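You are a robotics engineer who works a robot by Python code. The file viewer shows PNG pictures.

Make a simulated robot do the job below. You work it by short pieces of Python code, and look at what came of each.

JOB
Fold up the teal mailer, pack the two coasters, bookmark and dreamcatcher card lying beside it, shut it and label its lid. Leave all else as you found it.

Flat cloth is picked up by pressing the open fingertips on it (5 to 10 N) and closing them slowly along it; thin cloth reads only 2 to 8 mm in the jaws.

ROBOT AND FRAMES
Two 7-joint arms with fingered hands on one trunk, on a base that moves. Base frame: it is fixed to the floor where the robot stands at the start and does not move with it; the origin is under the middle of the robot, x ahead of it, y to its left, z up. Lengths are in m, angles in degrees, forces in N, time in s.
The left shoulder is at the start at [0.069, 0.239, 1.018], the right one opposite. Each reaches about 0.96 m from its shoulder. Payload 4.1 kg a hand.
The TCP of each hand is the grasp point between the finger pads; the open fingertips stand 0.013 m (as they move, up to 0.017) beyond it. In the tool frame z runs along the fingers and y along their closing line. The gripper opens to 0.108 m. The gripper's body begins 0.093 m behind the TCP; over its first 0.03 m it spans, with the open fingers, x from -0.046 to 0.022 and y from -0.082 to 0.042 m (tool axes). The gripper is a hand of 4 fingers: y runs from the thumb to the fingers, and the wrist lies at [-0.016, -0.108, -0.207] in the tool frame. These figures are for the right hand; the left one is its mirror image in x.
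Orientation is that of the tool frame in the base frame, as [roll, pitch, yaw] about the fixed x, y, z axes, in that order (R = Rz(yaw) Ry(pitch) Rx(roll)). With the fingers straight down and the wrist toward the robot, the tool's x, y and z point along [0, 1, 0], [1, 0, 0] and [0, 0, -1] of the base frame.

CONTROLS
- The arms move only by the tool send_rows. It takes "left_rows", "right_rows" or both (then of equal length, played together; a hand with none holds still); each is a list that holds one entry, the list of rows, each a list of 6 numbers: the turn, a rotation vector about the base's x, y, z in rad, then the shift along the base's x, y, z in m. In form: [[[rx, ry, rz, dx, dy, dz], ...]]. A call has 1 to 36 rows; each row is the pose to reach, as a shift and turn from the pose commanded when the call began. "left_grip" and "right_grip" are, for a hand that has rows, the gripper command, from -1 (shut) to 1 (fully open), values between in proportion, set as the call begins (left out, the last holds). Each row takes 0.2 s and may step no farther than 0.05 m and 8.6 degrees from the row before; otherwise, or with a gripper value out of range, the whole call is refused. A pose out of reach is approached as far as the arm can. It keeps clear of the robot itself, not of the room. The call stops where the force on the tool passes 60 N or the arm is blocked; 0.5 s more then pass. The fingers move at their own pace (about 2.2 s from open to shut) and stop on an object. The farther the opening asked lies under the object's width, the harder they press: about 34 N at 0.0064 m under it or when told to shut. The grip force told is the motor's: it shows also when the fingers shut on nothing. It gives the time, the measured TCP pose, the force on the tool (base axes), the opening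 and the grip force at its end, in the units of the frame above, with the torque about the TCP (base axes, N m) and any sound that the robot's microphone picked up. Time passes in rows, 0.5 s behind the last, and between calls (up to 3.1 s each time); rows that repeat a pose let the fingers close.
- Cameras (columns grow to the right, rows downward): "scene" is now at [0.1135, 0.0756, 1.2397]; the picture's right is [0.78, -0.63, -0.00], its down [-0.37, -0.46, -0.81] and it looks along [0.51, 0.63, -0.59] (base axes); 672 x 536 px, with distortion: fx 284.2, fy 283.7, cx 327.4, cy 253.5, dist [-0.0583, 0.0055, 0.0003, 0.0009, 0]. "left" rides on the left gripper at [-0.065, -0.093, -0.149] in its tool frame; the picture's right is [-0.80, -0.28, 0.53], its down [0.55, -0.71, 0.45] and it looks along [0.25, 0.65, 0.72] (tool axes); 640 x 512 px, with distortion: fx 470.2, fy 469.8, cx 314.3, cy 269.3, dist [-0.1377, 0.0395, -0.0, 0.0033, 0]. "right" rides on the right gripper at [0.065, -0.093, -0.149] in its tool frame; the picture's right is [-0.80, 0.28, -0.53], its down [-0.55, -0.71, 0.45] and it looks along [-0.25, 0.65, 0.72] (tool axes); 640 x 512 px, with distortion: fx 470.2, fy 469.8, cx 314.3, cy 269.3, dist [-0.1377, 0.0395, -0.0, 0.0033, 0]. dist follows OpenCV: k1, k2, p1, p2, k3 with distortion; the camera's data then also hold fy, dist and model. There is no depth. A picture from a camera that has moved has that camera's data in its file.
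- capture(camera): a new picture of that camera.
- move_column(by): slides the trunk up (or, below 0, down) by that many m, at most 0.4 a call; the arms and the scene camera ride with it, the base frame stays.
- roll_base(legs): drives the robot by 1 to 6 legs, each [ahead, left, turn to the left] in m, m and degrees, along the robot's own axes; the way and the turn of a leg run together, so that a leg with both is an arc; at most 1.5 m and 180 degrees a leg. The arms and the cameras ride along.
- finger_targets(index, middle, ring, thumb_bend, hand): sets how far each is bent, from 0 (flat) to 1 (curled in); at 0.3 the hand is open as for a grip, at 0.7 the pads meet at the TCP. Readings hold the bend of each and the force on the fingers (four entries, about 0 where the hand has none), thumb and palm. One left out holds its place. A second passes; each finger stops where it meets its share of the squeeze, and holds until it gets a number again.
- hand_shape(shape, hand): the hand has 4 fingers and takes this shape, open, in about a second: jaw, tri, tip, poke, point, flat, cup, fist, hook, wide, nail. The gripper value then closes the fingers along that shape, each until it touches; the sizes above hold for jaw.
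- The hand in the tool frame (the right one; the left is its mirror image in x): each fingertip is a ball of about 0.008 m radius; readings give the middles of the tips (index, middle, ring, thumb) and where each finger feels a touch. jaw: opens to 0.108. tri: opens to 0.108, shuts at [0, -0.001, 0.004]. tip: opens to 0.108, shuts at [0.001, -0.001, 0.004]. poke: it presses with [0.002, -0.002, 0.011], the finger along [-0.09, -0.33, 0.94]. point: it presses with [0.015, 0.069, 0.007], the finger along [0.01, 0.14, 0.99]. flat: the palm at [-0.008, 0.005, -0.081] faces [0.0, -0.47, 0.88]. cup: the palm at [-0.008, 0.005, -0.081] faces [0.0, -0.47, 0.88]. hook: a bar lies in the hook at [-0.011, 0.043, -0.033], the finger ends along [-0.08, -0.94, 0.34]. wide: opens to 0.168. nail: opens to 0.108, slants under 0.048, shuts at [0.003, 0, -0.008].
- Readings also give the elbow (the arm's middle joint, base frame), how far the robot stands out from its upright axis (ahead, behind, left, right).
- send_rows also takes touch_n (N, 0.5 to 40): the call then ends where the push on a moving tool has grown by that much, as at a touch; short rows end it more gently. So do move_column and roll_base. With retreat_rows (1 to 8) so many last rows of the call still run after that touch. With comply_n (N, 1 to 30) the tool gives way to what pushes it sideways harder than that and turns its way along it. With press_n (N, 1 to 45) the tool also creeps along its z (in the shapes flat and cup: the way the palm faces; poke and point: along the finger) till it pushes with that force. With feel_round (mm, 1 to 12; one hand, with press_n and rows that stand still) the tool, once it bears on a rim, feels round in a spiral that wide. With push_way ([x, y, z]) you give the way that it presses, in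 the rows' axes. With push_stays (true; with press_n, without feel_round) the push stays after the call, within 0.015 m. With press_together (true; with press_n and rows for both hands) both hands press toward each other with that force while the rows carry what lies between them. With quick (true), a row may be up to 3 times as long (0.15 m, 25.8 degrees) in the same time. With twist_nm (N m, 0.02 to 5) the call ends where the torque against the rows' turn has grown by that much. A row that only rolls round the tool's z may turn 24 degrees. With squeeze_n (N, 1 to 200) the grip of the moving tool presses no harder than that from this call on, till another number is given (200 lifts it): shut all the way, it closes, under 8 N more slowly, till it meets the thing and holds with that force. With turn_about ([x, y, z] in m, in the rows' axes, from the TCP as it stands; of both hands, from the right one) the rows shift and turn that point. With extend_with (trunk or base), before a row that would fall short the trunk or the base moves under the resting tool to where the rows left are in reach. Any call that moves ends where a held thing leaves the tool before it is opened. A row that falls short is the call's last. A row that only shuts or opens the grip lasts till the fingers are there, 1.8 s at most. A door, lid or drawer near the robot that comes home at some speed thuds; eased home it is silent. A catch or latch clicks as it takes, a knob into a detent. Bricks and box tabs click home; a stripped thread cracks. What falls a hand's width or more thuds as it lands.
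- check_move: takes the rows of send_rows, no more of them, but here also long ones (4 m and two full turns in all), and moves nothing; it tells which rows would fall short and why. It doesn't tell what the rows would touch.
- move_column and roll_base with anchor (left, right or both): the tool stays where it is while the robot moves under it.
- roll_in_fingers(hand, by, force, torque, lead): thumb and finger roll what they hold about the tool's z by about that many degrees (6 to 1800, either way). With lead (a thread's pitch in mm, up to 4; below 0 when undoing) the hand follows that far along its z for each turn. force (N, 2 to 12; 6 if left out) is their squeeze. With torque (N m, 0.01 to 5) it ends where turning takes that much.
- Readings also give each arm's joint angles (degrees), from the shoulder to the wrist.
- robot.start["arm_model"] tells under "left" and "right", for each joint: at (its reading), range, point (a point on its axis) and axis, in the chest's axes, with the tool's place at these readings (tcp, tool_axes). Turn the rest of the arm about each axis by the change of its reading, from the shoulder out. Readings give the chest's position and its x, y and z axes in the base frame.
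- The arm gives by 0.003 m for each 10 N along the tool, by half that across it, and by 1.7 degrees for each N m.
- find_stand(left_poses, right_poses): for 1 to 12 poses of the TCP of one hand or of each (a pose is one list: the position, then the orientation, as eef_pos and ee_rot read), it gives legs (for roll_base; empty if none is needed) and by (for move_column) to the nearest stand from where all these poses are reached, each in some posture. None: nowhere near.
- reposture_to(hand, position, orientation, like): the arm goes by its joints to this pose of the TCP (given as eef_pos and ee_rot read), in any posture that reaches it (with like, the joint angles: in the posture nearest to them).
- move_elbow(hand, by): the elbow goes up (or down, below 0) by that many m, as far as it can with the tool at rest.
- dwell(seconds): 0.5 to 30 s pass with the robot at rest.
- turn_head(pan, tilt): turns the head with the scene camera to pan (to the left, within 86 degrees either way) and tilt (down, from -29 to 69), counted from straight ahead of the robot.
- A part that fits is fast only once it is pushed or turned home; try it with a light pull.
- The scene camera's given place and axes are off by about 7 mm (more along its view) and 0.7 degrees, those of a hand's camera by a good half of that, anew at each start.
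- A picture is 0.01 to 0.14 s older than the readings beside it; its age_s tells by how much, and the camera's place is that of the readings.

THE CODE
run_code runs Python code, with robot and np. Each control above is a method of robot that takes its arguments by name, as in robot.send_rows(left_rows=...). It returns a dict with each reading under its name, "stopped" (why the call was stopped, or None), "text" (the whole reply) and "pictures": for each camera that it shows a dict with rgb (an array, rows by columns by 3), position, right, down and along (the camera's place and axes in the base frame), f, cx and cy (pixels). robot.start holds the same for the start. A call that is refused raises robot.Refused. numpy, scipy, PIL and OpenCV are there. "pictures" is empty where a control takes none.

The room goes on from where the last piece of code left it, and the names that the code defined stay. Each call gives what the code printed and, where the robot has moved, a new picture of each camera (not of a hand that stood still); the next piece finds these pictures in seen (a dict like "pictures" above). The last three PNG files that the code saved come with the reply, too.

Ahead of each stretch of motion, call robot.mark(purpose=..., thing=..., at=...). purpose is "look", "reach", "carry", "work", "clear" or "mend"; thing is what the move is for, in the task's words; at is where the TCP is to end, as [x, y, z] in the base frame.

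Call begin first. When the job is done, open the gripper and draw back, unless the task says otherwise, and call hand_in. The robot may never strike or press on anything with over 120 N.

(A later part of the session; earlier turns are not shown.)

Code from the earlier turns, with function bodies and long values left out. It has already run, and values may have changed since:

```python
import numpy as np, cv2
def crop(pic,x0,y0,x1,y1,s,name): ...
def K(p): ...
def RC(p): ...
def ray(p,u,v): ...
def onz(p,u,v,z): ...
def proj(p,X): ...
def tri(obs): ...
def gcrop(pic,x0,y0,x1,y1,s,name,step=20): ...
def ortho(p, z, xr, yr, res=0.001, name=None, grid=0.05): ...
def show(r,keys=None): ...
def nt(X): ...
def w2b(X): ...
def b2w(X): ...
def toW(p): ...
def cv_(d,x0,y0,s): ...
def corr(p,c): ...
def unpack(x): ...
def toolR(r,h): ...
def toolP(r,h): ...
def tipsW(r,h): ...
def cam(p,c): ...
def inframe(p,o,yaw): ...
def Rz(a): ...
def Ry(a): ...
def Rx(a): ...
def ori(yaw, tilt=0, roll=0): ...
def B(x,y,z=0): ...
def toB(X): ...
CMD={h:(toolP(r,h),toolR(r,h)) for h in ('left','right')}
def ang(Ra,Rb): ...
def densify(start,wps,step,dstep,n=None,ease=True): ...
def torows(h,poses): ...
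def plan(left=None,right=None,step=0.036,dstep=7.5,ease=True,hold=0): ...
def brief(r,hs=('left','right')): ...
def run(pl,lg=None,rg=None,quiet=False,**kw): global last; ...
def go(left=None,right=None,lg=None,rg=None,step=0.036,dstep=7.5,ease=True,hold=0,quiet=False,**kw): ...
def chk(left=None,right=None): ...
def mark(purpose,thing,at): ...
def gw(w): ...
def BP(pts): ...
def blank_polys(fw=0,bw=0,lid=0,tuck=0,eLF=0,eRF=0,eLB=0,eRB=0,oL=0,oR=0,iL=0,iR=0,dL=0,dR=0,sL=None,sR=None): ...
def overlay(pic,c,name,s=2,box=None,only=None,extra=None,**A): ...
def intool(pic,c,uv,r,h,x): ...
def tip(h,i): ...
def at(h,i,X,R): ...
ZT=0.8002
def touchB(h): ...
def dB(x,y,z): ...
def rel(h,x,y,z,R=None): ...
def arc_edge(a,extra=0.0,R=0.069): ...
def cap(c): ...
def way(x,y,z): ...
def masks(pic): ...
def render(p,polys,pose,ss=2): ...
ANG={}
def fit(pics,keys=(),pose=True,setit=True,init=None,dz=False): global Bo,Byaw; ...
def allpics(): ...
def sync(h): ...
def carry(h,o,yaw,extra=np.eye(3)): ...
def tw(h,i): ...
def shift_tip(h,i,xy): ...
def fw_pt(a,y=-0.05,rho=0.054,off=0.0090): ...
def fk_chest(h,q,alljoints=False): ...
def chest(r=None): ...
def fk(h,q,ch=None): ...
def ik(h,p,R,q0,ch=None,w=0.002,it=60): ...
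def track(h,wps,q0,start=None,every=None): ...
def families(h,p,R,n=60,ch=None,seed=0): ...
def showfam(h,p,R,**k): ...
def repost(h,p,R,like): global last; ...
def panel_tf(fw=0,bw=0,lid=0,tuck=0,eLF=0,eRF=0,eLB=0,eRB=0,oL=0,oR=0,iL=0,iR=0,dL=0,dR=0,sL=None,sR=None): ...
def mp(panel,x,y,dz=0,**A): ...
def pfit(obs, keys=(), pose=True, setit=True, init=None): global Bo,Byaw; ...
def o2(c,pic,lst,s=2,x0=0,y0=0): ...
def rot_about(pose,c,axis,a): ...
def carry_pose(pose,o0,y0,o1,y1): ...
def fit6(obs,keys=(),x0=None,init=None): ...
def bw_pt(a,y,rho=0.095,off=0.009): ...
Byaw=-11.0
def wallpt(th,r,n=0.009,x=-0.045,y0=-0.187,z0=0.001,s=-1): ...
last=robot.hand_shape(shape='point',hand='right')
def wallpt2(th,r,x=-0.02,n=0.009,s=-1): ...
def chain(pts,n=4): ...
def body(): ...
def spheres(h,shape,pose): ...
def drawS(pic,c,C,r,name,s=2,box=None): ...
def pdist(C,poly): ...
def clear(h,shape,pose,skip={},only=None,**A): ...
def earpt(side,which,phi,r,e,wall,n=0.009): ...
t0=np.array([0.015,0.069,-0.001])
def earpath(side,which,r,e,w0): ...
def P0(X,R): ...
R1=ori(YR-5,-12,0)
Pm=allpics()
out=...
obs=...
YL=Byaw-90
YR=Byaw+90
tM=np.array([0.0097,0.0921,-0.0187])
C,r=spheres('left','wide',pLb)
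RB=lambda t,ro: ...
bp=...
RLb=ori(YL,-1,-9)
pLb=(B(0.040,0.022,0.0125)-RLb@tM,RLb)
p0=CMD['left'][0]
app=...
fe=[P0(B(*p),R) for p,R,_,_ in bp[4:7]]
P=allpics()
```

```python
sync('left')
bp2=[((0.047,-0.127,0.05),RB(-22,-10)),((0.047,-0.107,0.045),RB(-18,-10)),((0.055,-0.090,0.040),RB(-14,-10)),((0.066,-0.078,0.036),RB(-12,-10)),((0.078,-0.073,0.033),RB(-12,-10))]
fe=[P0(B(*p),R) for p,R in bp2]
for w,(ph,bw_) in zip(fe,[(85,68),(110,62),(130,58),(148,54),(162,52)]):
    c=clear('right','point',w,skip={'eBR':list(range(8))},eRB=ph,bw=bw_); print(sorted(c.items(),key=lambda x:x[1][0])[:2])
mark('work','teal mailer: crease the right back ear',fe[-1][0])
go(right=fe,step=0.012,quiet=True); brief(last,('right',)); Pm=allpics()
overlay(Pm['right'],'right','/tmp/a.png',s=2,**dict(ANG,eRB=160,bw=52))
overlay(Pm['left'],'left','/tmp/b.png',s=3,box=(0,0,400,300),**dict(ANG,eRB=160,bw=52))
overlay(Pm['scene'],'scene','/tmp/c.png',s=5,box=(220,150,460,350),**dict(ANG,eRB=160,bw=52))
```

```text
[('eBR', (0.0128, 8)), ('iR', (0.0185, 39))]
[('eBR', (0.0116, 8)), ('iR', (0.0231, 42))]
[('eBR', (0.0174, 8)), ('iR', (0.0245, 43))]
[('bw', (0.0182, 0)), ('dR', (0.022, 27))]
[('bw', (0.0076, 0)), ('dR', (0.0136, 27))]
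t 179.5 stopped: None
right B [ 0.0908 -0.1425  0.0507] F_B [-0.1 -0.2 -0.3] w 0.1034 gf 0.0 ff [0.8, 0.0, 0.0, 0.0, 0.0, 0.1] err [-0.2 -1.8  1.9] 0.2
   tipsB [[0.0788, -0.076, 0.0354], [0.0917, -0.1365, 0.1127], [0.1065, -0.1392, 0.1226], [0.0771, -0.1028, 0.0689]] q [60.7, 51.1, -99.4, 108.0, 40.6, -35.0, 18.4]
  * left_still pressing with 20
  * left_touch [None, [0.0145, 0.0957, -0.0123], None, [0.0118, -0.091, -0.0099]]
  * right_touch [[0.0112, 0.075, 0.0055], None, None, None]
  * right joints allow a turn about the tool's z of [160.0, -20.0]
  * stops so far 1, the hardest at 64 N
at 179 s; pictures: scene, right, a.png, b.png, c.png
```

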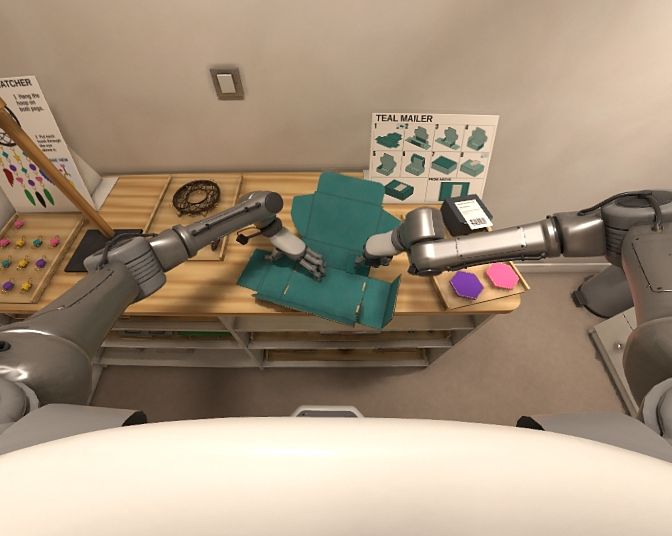

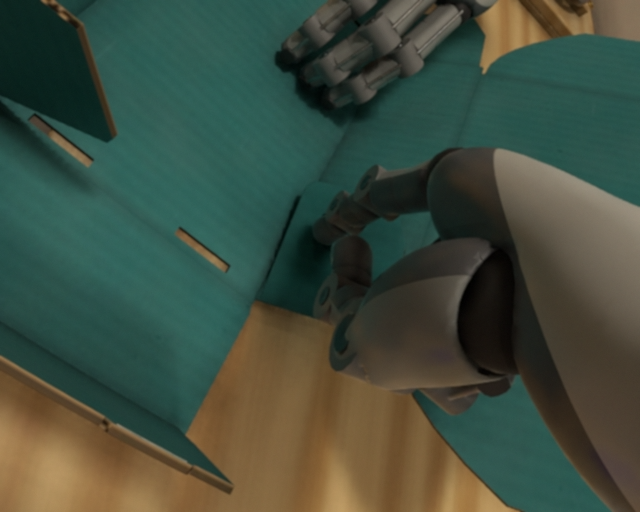

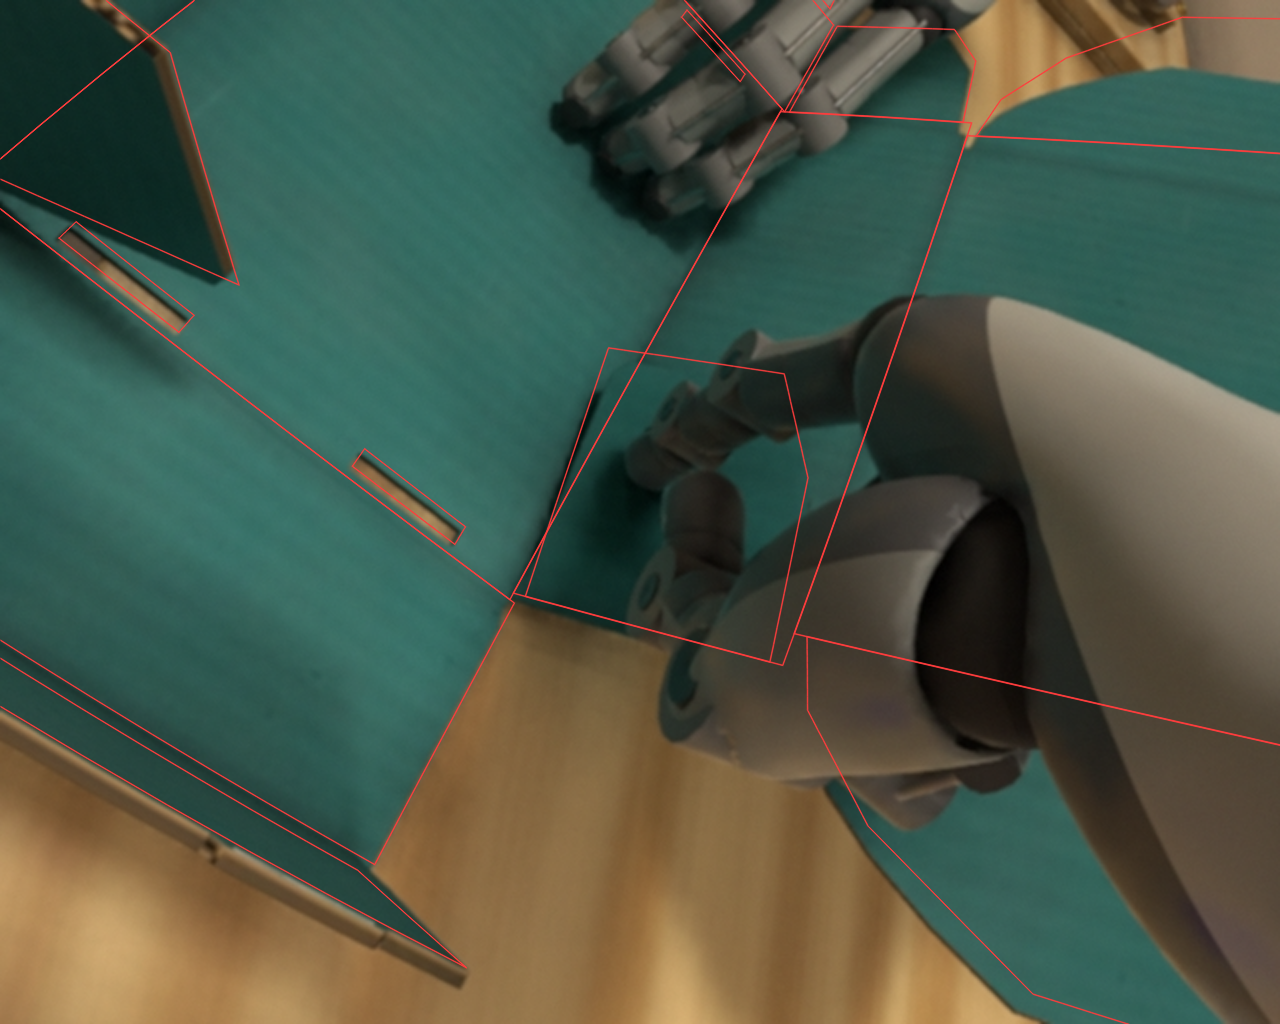

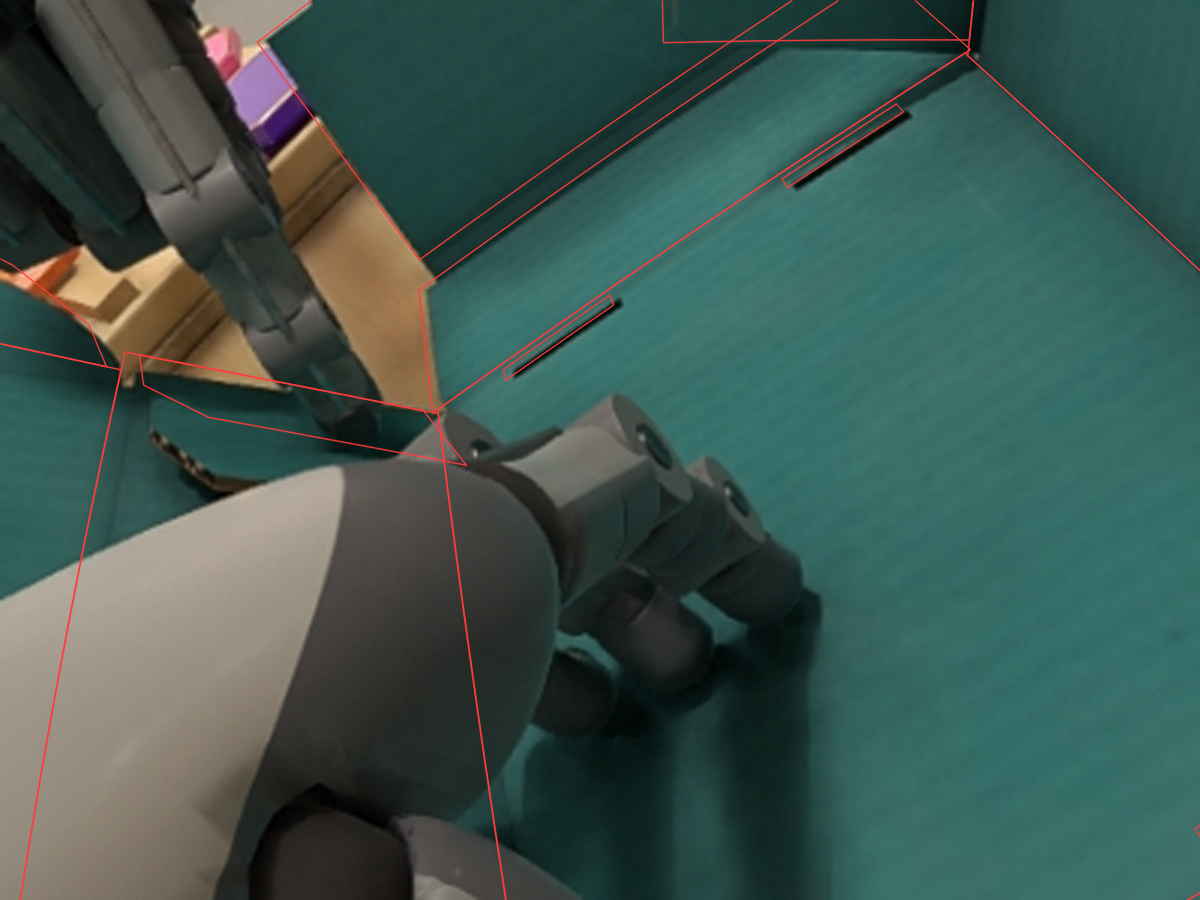

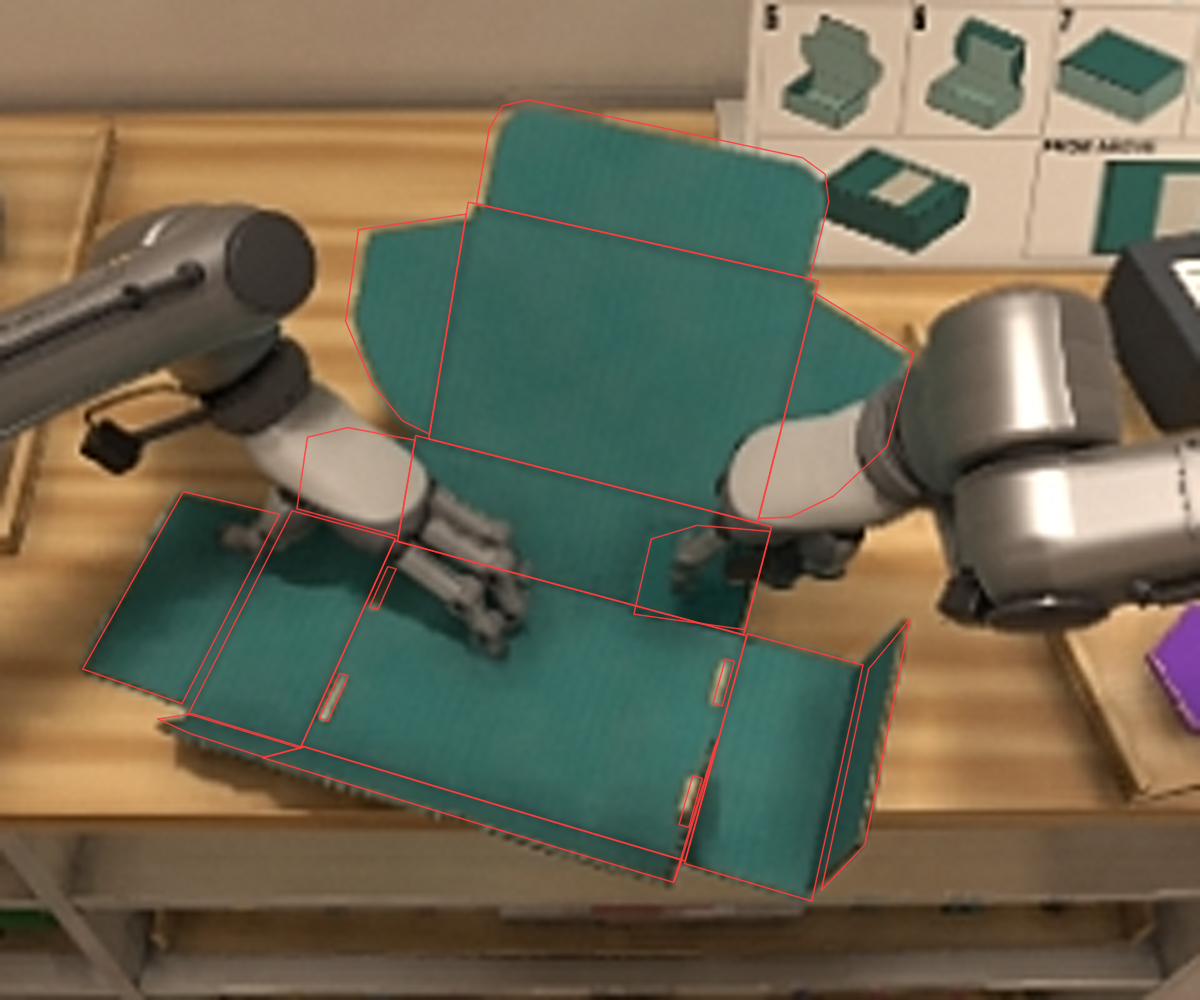

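```python
out=[P0(B(0.060,-0.088,0.044),RB(-12,-10))+(0.02,),P0(B(0.050,-0.108,0.062),RB(-16,-10))+(0.02,),P0(B(0.044,-0.130,0.086),RB(-18,-8))+(0.02,),P0(B(0.03,-0.145,0.112),RB(-18,-5))]
mark('clear','teal mailer: right back ear',out[-1][0])
go(right=out,quiet=True); brief(last)
P=allpics(); ANG.update(eRB=85,bw=52)
overlay(P['right'],'right','/tmp/a.png',s=2,**ANG)
overlay(P['left'],'left','/tmp/b.png',s=3,box=(0,0,400,300),**ANG)
overlay(P['scene'],'scene','/tmp/c.png',s=5,box=(220,150,460,350),**ANG)
```

```text
t 181.3 stopped: None
left B [ 0.0267  0.1136 -0.0056] F_B [-6.5 -0.3 20.8] w 0.1676 gf 0.2 ff [0.1, 18.1, 0.1, 0.1, 2.4, 0.0] err [-2.1 -1.7  6. ] 0.1
   tipsB [[0.0161, 0.0227, 0.0138], [0.036, 0.022, 0.0112], [0.0537, 0.0201, 0.0128], [0.0423, 0.2028, 0.0105]] q [46.1, 28.6, -58.0, 69.1, 93.8, -72.5, -72.8]
right B [ 0.0437 -0.2119  0.1348] F_B [-0.1 -0.6  0.2] w 0.0 gf 0.1 ff [0.0, 0.0, 0.1, 0.0, 0.1, 0.0] err [ 0.2 -1.1  1.2] 0.2
   tipsB [[0.0304, -0.148, 0.1123], [0.0498, -0.1997, 0.1955], [0.0653, -0.2015, 0.2045], [0.0318, -0.1704, 0.1499]] q [69.5, 64.2, -102.6, 126.6, 51.5, -42.7, 17.3]
  * left_still pressing with 20
  * left_touch [None, [0.0142, 0.0958, -0.011], None, [0.0115, -0.0902, -0.01]]
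  * right joints allow a turn about the tool's z of [130.0, -210.0]
  * stops so far 1, the hardest at 64 N
at 181 s; pictures: scene, right, a.png, b.png, c.png
```

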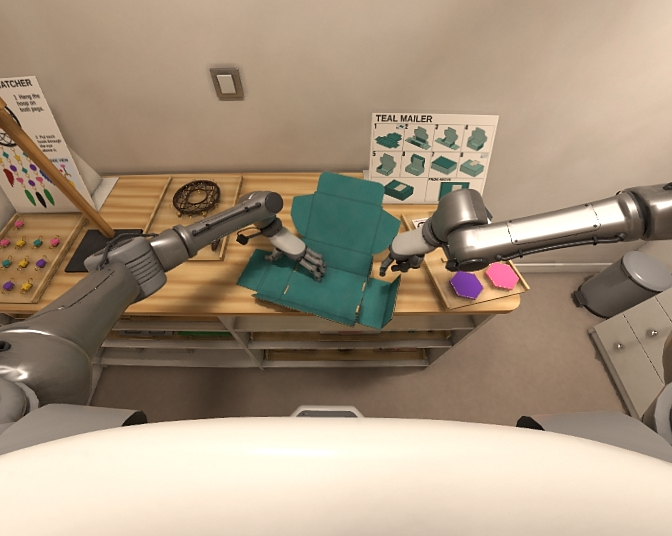

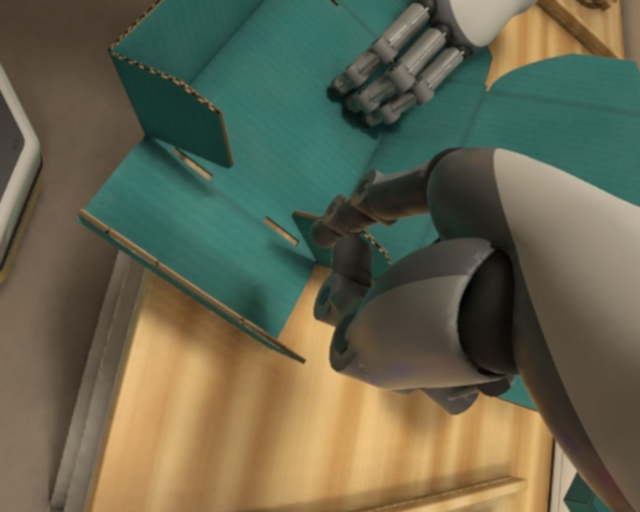

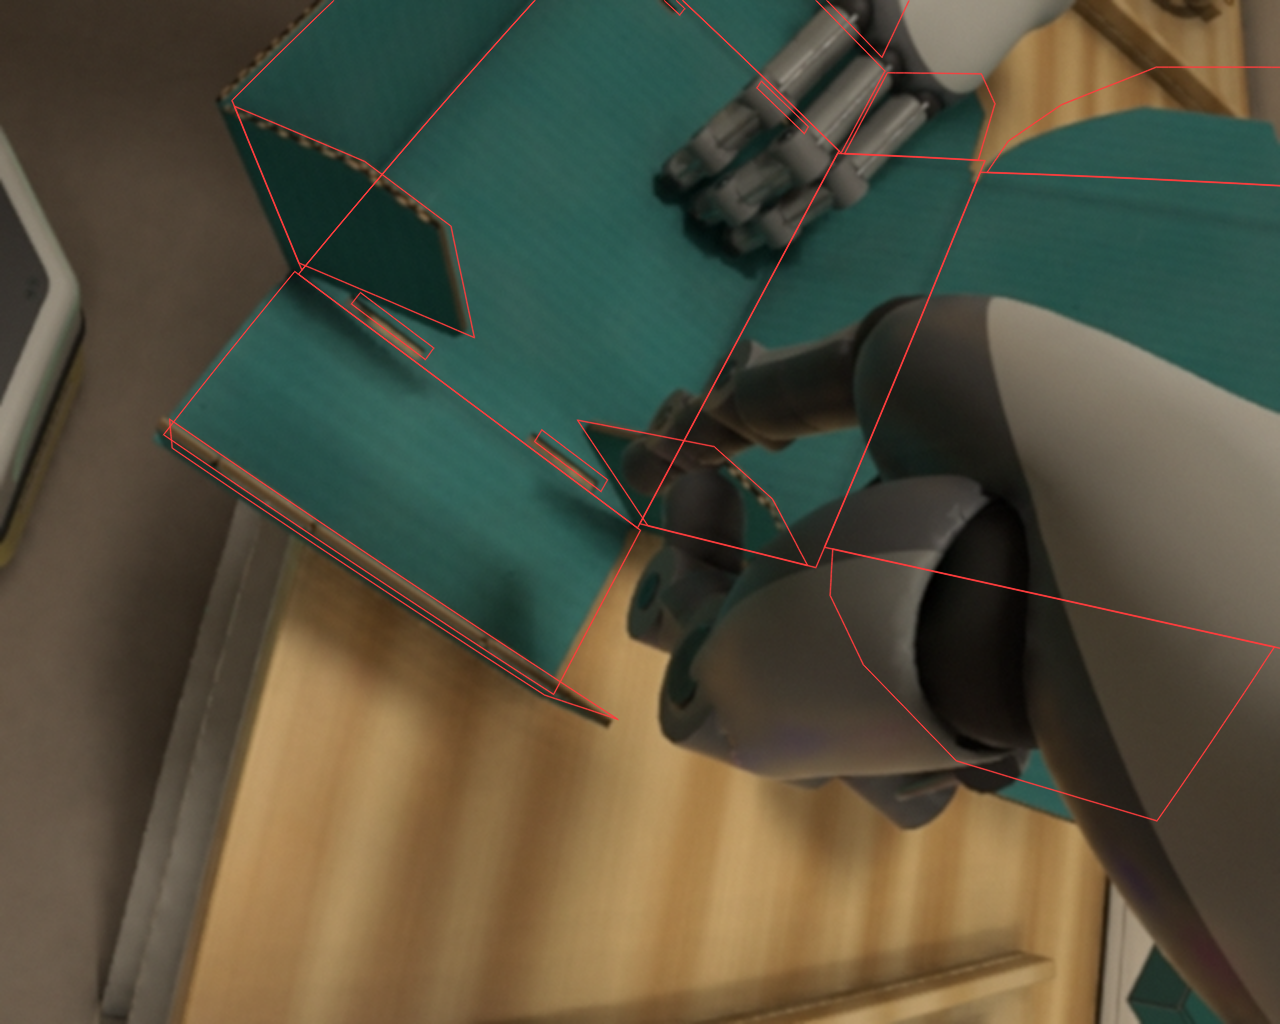

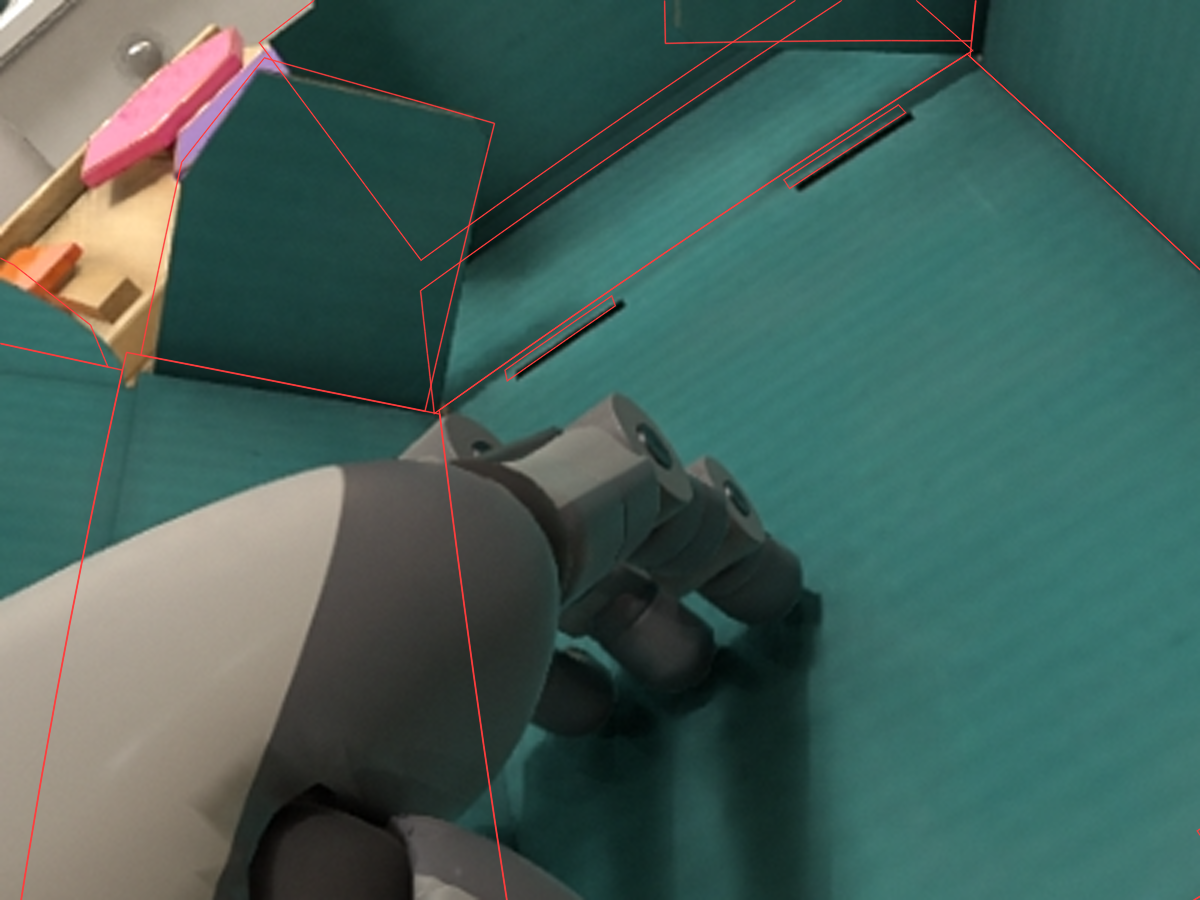

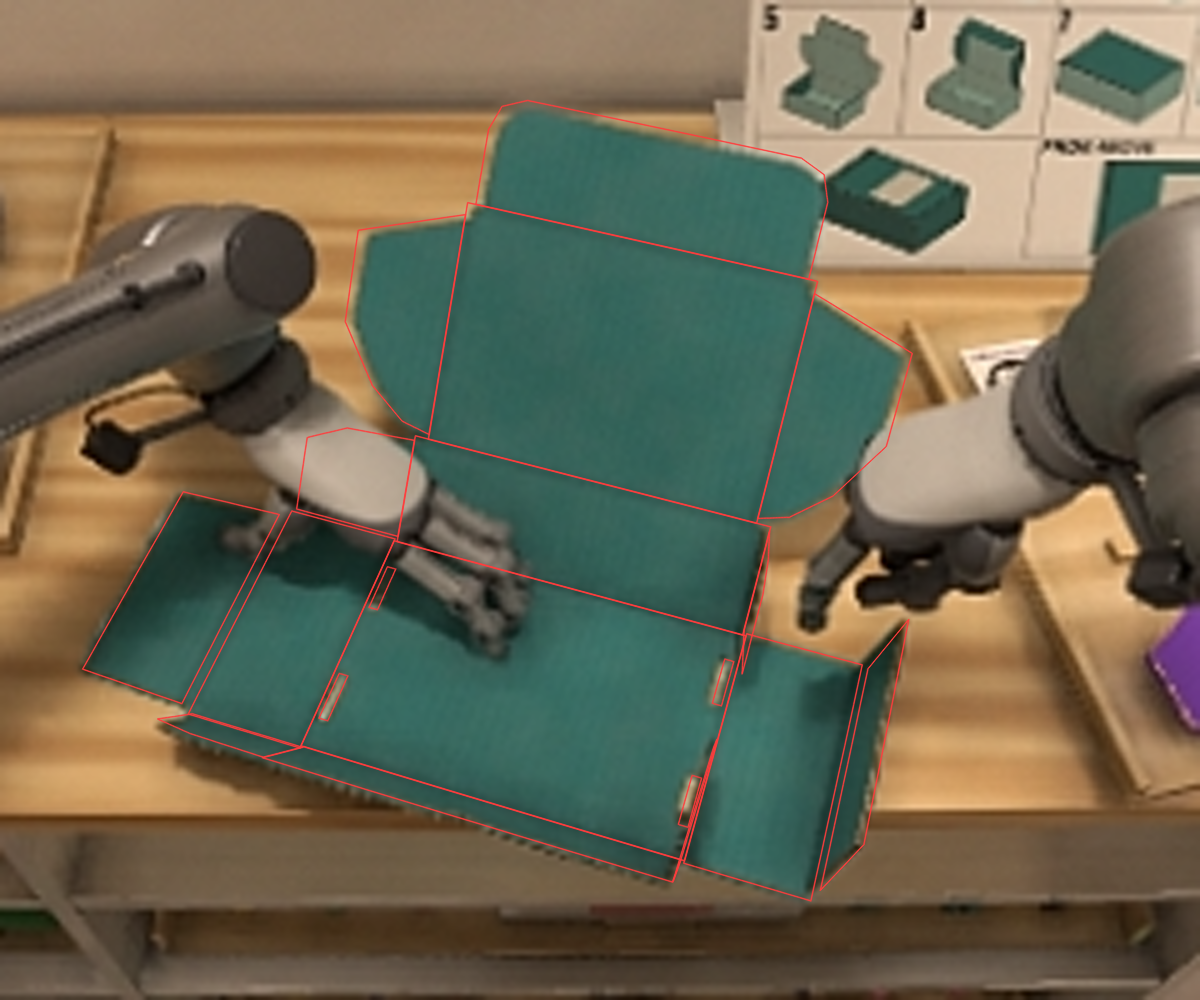

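```python
obs=o2('right',P['right'],[('fw',(-0.1435,-0.111),(220,97)),('eFR',(-0.126,-0.18),(443,226)),('eFR',(-0.078,-0.18),(464,338)),('eBR',(0.078,-0.18),(584,424)),('iR',(0.0685,-0.2565),(610,722)),('iR',(-0.0685,-0.2565),(164,422)),('bw',(0.1445,0.111),(978,178)),('base',(-0.055,-0.109),(352,305)),('base',(0.055,-0.109),(598,490))])
obs+=o2('left',P['left'],[('eBR',(0.126,-0.18),(262,68)),('eBR',(0.078,-0.18),(494,123)),('base',(-0.055,-0.106),(912,116)),('base',(-0.024,-0.106),(797,190)),('base',(0.024,-0.106),(624,303))],s=3)
obs+=o2('scene',P['scene'],[('dR',(0.263,-0.1625),(912,357)),('dL',(0.263,0.1625),(368,233))],s=5,x0=220,y0=150)
pfit(obs,keys=('fw','bw','iR','eRF','eRB','dL')); YL=Byaw-90;YR=Byaw+90
def fl(th,dx=0.0105,dz=-0.012,y=-0.138,r=0.197): t=np.radians(th); return B(0.0745+r*np.cos(t)+dx,y,0.0015+r*np.sin(t)+dz)
Rb=ori(YR-10,-8,0); b0=ANG['bw']
w1=[P0(B(0.10,-0.155,0.16),ori(YR-5,-14,0)),P0(fl(b0,0.008,0.028),Rb),P0(fl(b0,0.017,0.006),Rb),P0(fl(b0,0.016),Rb)+(0.02,)]
w2=[P0(fl(t),Rb)+(0.018,) for t in (56,64,71)]+[P0(fl(62),Rb)+(0.012,)]
RF=ori(YR-5,-20,0)
w3=[P0(fl(62,0.012,0.018,-0.15),Rb),P0(B(0.10,-0.17,0.20),ori(YR-8,-12,0)),P0(B(-0.05,-0.14,0.135),ori(YR-5,-16,0)),P0(B(-0.125,-0.10,0.085),RF),P0(B(-0.131,-0.088,0.046),RF)]
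for w in w1+w3[1:]:
    c=clear('right','point',w,bw=b0 if any(w is v for v in w1) else 63); print(toB(w[0]+w[1]@t0).round(3),sorted(c.items(),key=lambda x:x[1][0])[:2])
q=track('right',w1+w2+w3,last['right_joint angles'],start=CMD['right'])
```

```text
pfit [  0.5223   0.4576 -17.6063] {'fw': (57.0, 0.6), 'bw': (49.8, 0.5), 'iR': (80.7, 0.8), 'eRF': (86.9, 0.8), 'eRB': (86.0, 1.0), 'dL': (32.5, 6.4)} res [ 0.6 -1.  -0.7 -0.   0.9  0.6  0.2 -0.7 -0.3  0.9  1.   0.8 -0.3  0.2 -0.1  0.7  1.   0.3  3.8 -2.2  1.3  0.9  1.1  0.6 -0.3 -0.1 -0.2 -2.3  0.1  0.3 -2.
  0.1  0.7 -2.2  0.8  0.4 -2.3  0.5  0.5 -2.  -0.   0.8 -1.2 -1.1 -0.7 -0.2 -0.5 -0.3]
[ 0.1   -0.155  0.16 ] [('dR', (0.0714, 0)), ('eBR', (0.0836, 0))]
[ 0.21  -0.138  0.18 ] [('dR', (0.0176, 0)), ('lid', (0.0281, 0))]
[ 0.219 -0.138  0.158] [('dR', (0.0114, 0)), ('lid', (0.0267, 2))]
[ 0.218 -0.138  0.14 ] [('dR', (0.0093, 2)), ('lid', (0.0265, 3))]
[ 0.1  -0.17  0.2 ] [('dR', (0.0547, 0)), ('lid', (0.0835, 0))]
[-0.05  -0.14   0.135] [('eFR', (0.0498, 0)), ('iR', (0.0757, 0))]
[-0.125 -0.1    0.085] [('fw', (0.0197, 0)), ('eFR', (0.0236, 0))]
[-0.131 -0.088  0.046] [('fw', (0.0087, 2)), ('eFR', (0.017, 27))]
[ 0.109 -0.223  0.176] [  78.   67. -103.  117.   79.  -36.    1.] err 0.0000 elbow [ 0.36 -0.07  1.38] wrist [0.55 0.15 1.2 ]
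[ 0.212 -0.208  0.189] [ 78.  62. -97.  98. 100. -35. -19.] err 0.0000 elbow [ 0.38 -0.04  1.37] wrist [0.64 0.12 1.21]
[ 0.221 -0.208  0.167] [ 76.  60. -96.  94. 101. -34. -21.] err 0.0000 elbow [ 0.39 -0.04  1.35] wrist [0.65 0.12 1.19]
[ 0.22  -0.208  0.149] [ 75.  58. -97.  93. 101. -33. -22.] err 0.0000 elbow [ 0.39 -0.03  1.34] wrist [0.65 0.12 1.17]
[ 0.198 -0.208  0.161] [ 76.  61. -99.  99.  96. -31. -15.] err 0.0000 elbow [ 0.38 -0.04  1.36] wrist [0.63 0.12 1.18]
[ 0.174 -0.208  0.175] [  78.   64. -101.  106.   90.  -30.   -8.] err 0.0000 elbow [ 0.37 -0.05  1.37] wrist [0.6  0.13 1.2 ]
[ 0.152 -0.208  0.184] [  79.   66. -102.  111.   85.  -30.   -2.] err 0.0000 elbow [ 0.36 -0.06  1.38] wrist [0.58 0.14 1.2 ]
[ 0.18  -0.208  0.172] [  78.   63. -101.  104.   92.  -30.  -10.] err 0.0000 elbow [ 0.38 -0.05  1.37] wrist [0.61 0.13 1.19]
[ 0.182 -0.22   0.202] [  80.   66. -100.  106.   96.  -33.  -12.] err 0.0000 elbow [ 0.36 -0.06  1.39] wrist [0.61 0.12 1.22]
[ 0.105 -0.239  0.213] [  83.   72. -104.  122.   81.  -34.    3.] err 0.0000 elbow [ 0.34 -0.09  1.41] wrist [0.54 0.13 1.24]
[-0.041 -0.208  0.153] [  69.   66. -105.  138.   43.  -46.   34.] err 0.0000 elbow [ 0.35 -0.08  1.33] wrist [0.42 0.22 1.18]
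[-0.116 -0.166  0.108] [  62.   52. -106.  138.   33.  -59.   47.] err 0.0000 elbow [ 0.38 -0.02  1.25] wrist [0.36 0.3  1.14]
[-0.122 -0.154  0.069] [  58.   47. -107.  133.   29.  -58.   47.] err 0.0000 elbow [ 0.38 -0.01  1.22] wrist [0.36 0.31 1.1 ]
at 181 s; pictures: none, as the robot has not moved
```

```python
sync('left'); ANG['dL']=25
mark('reach','teal mailer: back wall',w1[-1][0]); go(right=w1,step=0.04,quiet=True)
mark('work','teal mailer: stand the back wall up',w2[-1][0]); go(right=w2,quiet=True); brief(last,('right',))
mark('reach','teal mailer: front wall',w3[-1][0]); go(right=w3,step=0.042,quiet=True)
w4=[P0(B(-0.099,-0.088,0.052),RF)+(0.016,),P0(B(-0.111,-0.088,0.052),RF)+(0.008,)]
mark('work','teal mailer: stand the front wall up',w4[-1][0]); go(right=w4,ease=False,quiet=True); brief(last)
P=allpics(); ANG.update(fw=71,bw=62)
overlay(P['right'],'right','/tmp/a.png',s=2,**ANG)
overlay(P['left'],'left','/tmp/b.png',s=2,**ANG)
overlay(P['scene'],'scene','/tmp/c.png',s=5,box=(220,150,460,350),**ANG)
```

```text
t 185.6 stopped: None
right B [ 0.1809 -0.2084  0.172 ] F_B [-1.  -0.   0.4] w 0.0 gf 0.0 ff [0.0, 0.1, 0.0, 0.0, 0.0, 0.0] err [ 0.4 -0.5 -0.1] 0.2
   tipsB [[0.1775, -0.1401, 0.1623], [0.1926, -0.2089, 0.2331], [0.2081, -0.2148, 0.2402], [0.1773, -0.1691, 0.1952]] q [76.6, 64.2, -99.1, 105.0, 91.0, -30.8, -9.8]
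  * left_still pressing with 20
  * left_touch [None, [0.014, 0.0958, -0.0112], None, [0.0117, -0.0908, -0.0108]]
  * right joints allow a turn about the tool's z of [0.0, -170.0]
  * stops so far 1, the hardest at 64 N
Traceback (most recent call last):
  File "code109", line 4, in <module>
    mark('reach','teal mailer: front wall',w3[-1][0]); go(right=w3,step=0.042,quiet=True)
                                                       ~~^^^^^^^^^^^^^^^^^^^^^^^^^^^^^^^^
  File "code12", line 70, in go
    return run(plan(left,right,step,dstep,ease,hold),lg,rg,quiet,**kw)
  File "code12", line 62, in run
    last=robot.send_rows(**a,**kw)
Refused: row 3 steps farther than a row can; nothing moved
at 186 s; pictures: scene, right
```

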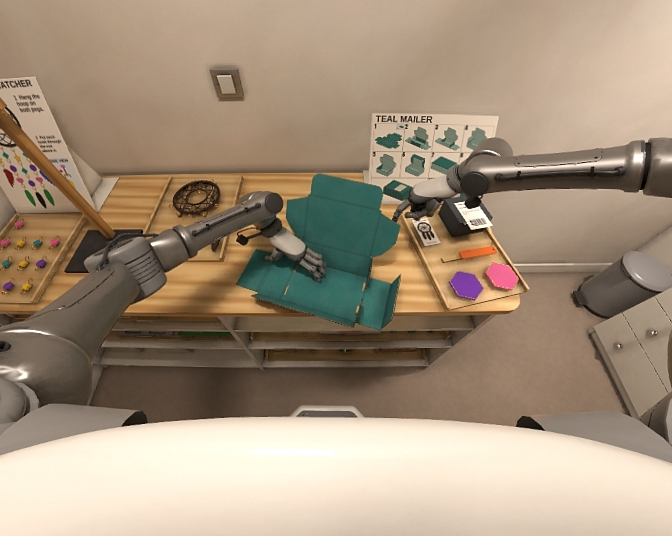

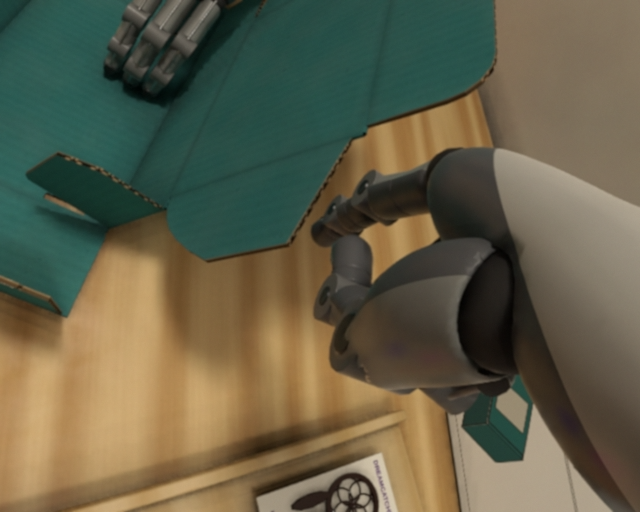

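```python
def plan(left=None,right=None,step=0.036,dstep=7.5,ease=True,hold=0):
    D={h:w for h,w in (('left',left),('right',right)) if w is not None}
    n=max(len(densify(CMD[h],w,step,dstep,None,ease)) for h,w in D.items())
    while True:
        out={h:densify(CMD[h],w,step,dstep,n,ease) for h,w in D.items()}
        ok=all(np.linalg.norm(a[0]-b[0])<0.049 and ang(a[1],b[1])<8.4 for h in out for a,b in zip([CMD[h]]+out[h][:-1],out[h]))
        if ok: break
        n+=1
    for h in out: out[h]+= [out[h][-1]]*hold
    return out
w3[1]=P0(B(0.10,-0.178,0.205),ori(YR-8,-12,0))
mark('reach','teal mailer: front wall',w3[-1][0]); go(right=w3,step=0.042,quiet=True)
w4=[P0(B(-0.099,-0.088,0.052),RF)+(0.016,),P0(B(-0.111,-0.088,0.052),RF)+(0.008,)]
mark('work','teal mailer: stand the front wall up',w4[-1][0]); go(right=w4,ease=False,quiet=True); brief(last)
P=allpics(); ANG.update(fw=71,bw=62)
overlay(P['right'],'right','/tmp/a.png',s=2,**ANG)
overlay(P['left'],'left','/tmp/b.png',s=2,**ANG)
overlay(P['scene'],'scene','/tmp/c.png',s=5,box=(220,150,460,350),**ANG)
```

```text
t 189.7 stopped: None
left B [ 0.0257  0.1155 -0.0057] F_B [-5.1  0.4 20.1] w 0.1676 gf 0.0 ff [0.0, 17.6, 0.1, 0.1, 2.2, 0.1] err [-0.1  0.6  5.9] 0.2
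   tipsB [[0.0161, 0.0245, 0.0139], [0.0367, 0.0226, 0.0111], [0.0538, 0.0223, 0.0128], [0.0418, 0.2062, 0.0098]] q [46.2, 28.8, -58.2, 69.3, 93.9, -72.3, -72.5]
right B [-0.1012 -0.1549  0.0749] F_B [0.1 0.1 0.6] w 0.1035 gf 0.0 ff [0.0, 0.1, 0.0, 0.1, 0.0, 0.0] err [ 0.3 -0.8  0.2] 0.2
   tipsB [[-0.11, -0.0901, 0.0532], [-0.0885, -0.1418, 0.1344], [-0.0725, -0.1448, 0.142], [-0.1079, -0.1121, 0.0896]] q [58.4, 49.4, -104.4, 132.5, 31.9, -57.3, 44.0]
  * left_still pressing with 20
  * left_touch [None, [0.0146, 0.0965, -0.0108], None, [0.0121, -0.09, -0.0095]]
  * right joints allow a turn about the tool's z of [70.0, -230.0]
  * stops so far 1, the hardest at 64 N
at 190 s; pictures: scene, right, a.png, b.png, c.png
```

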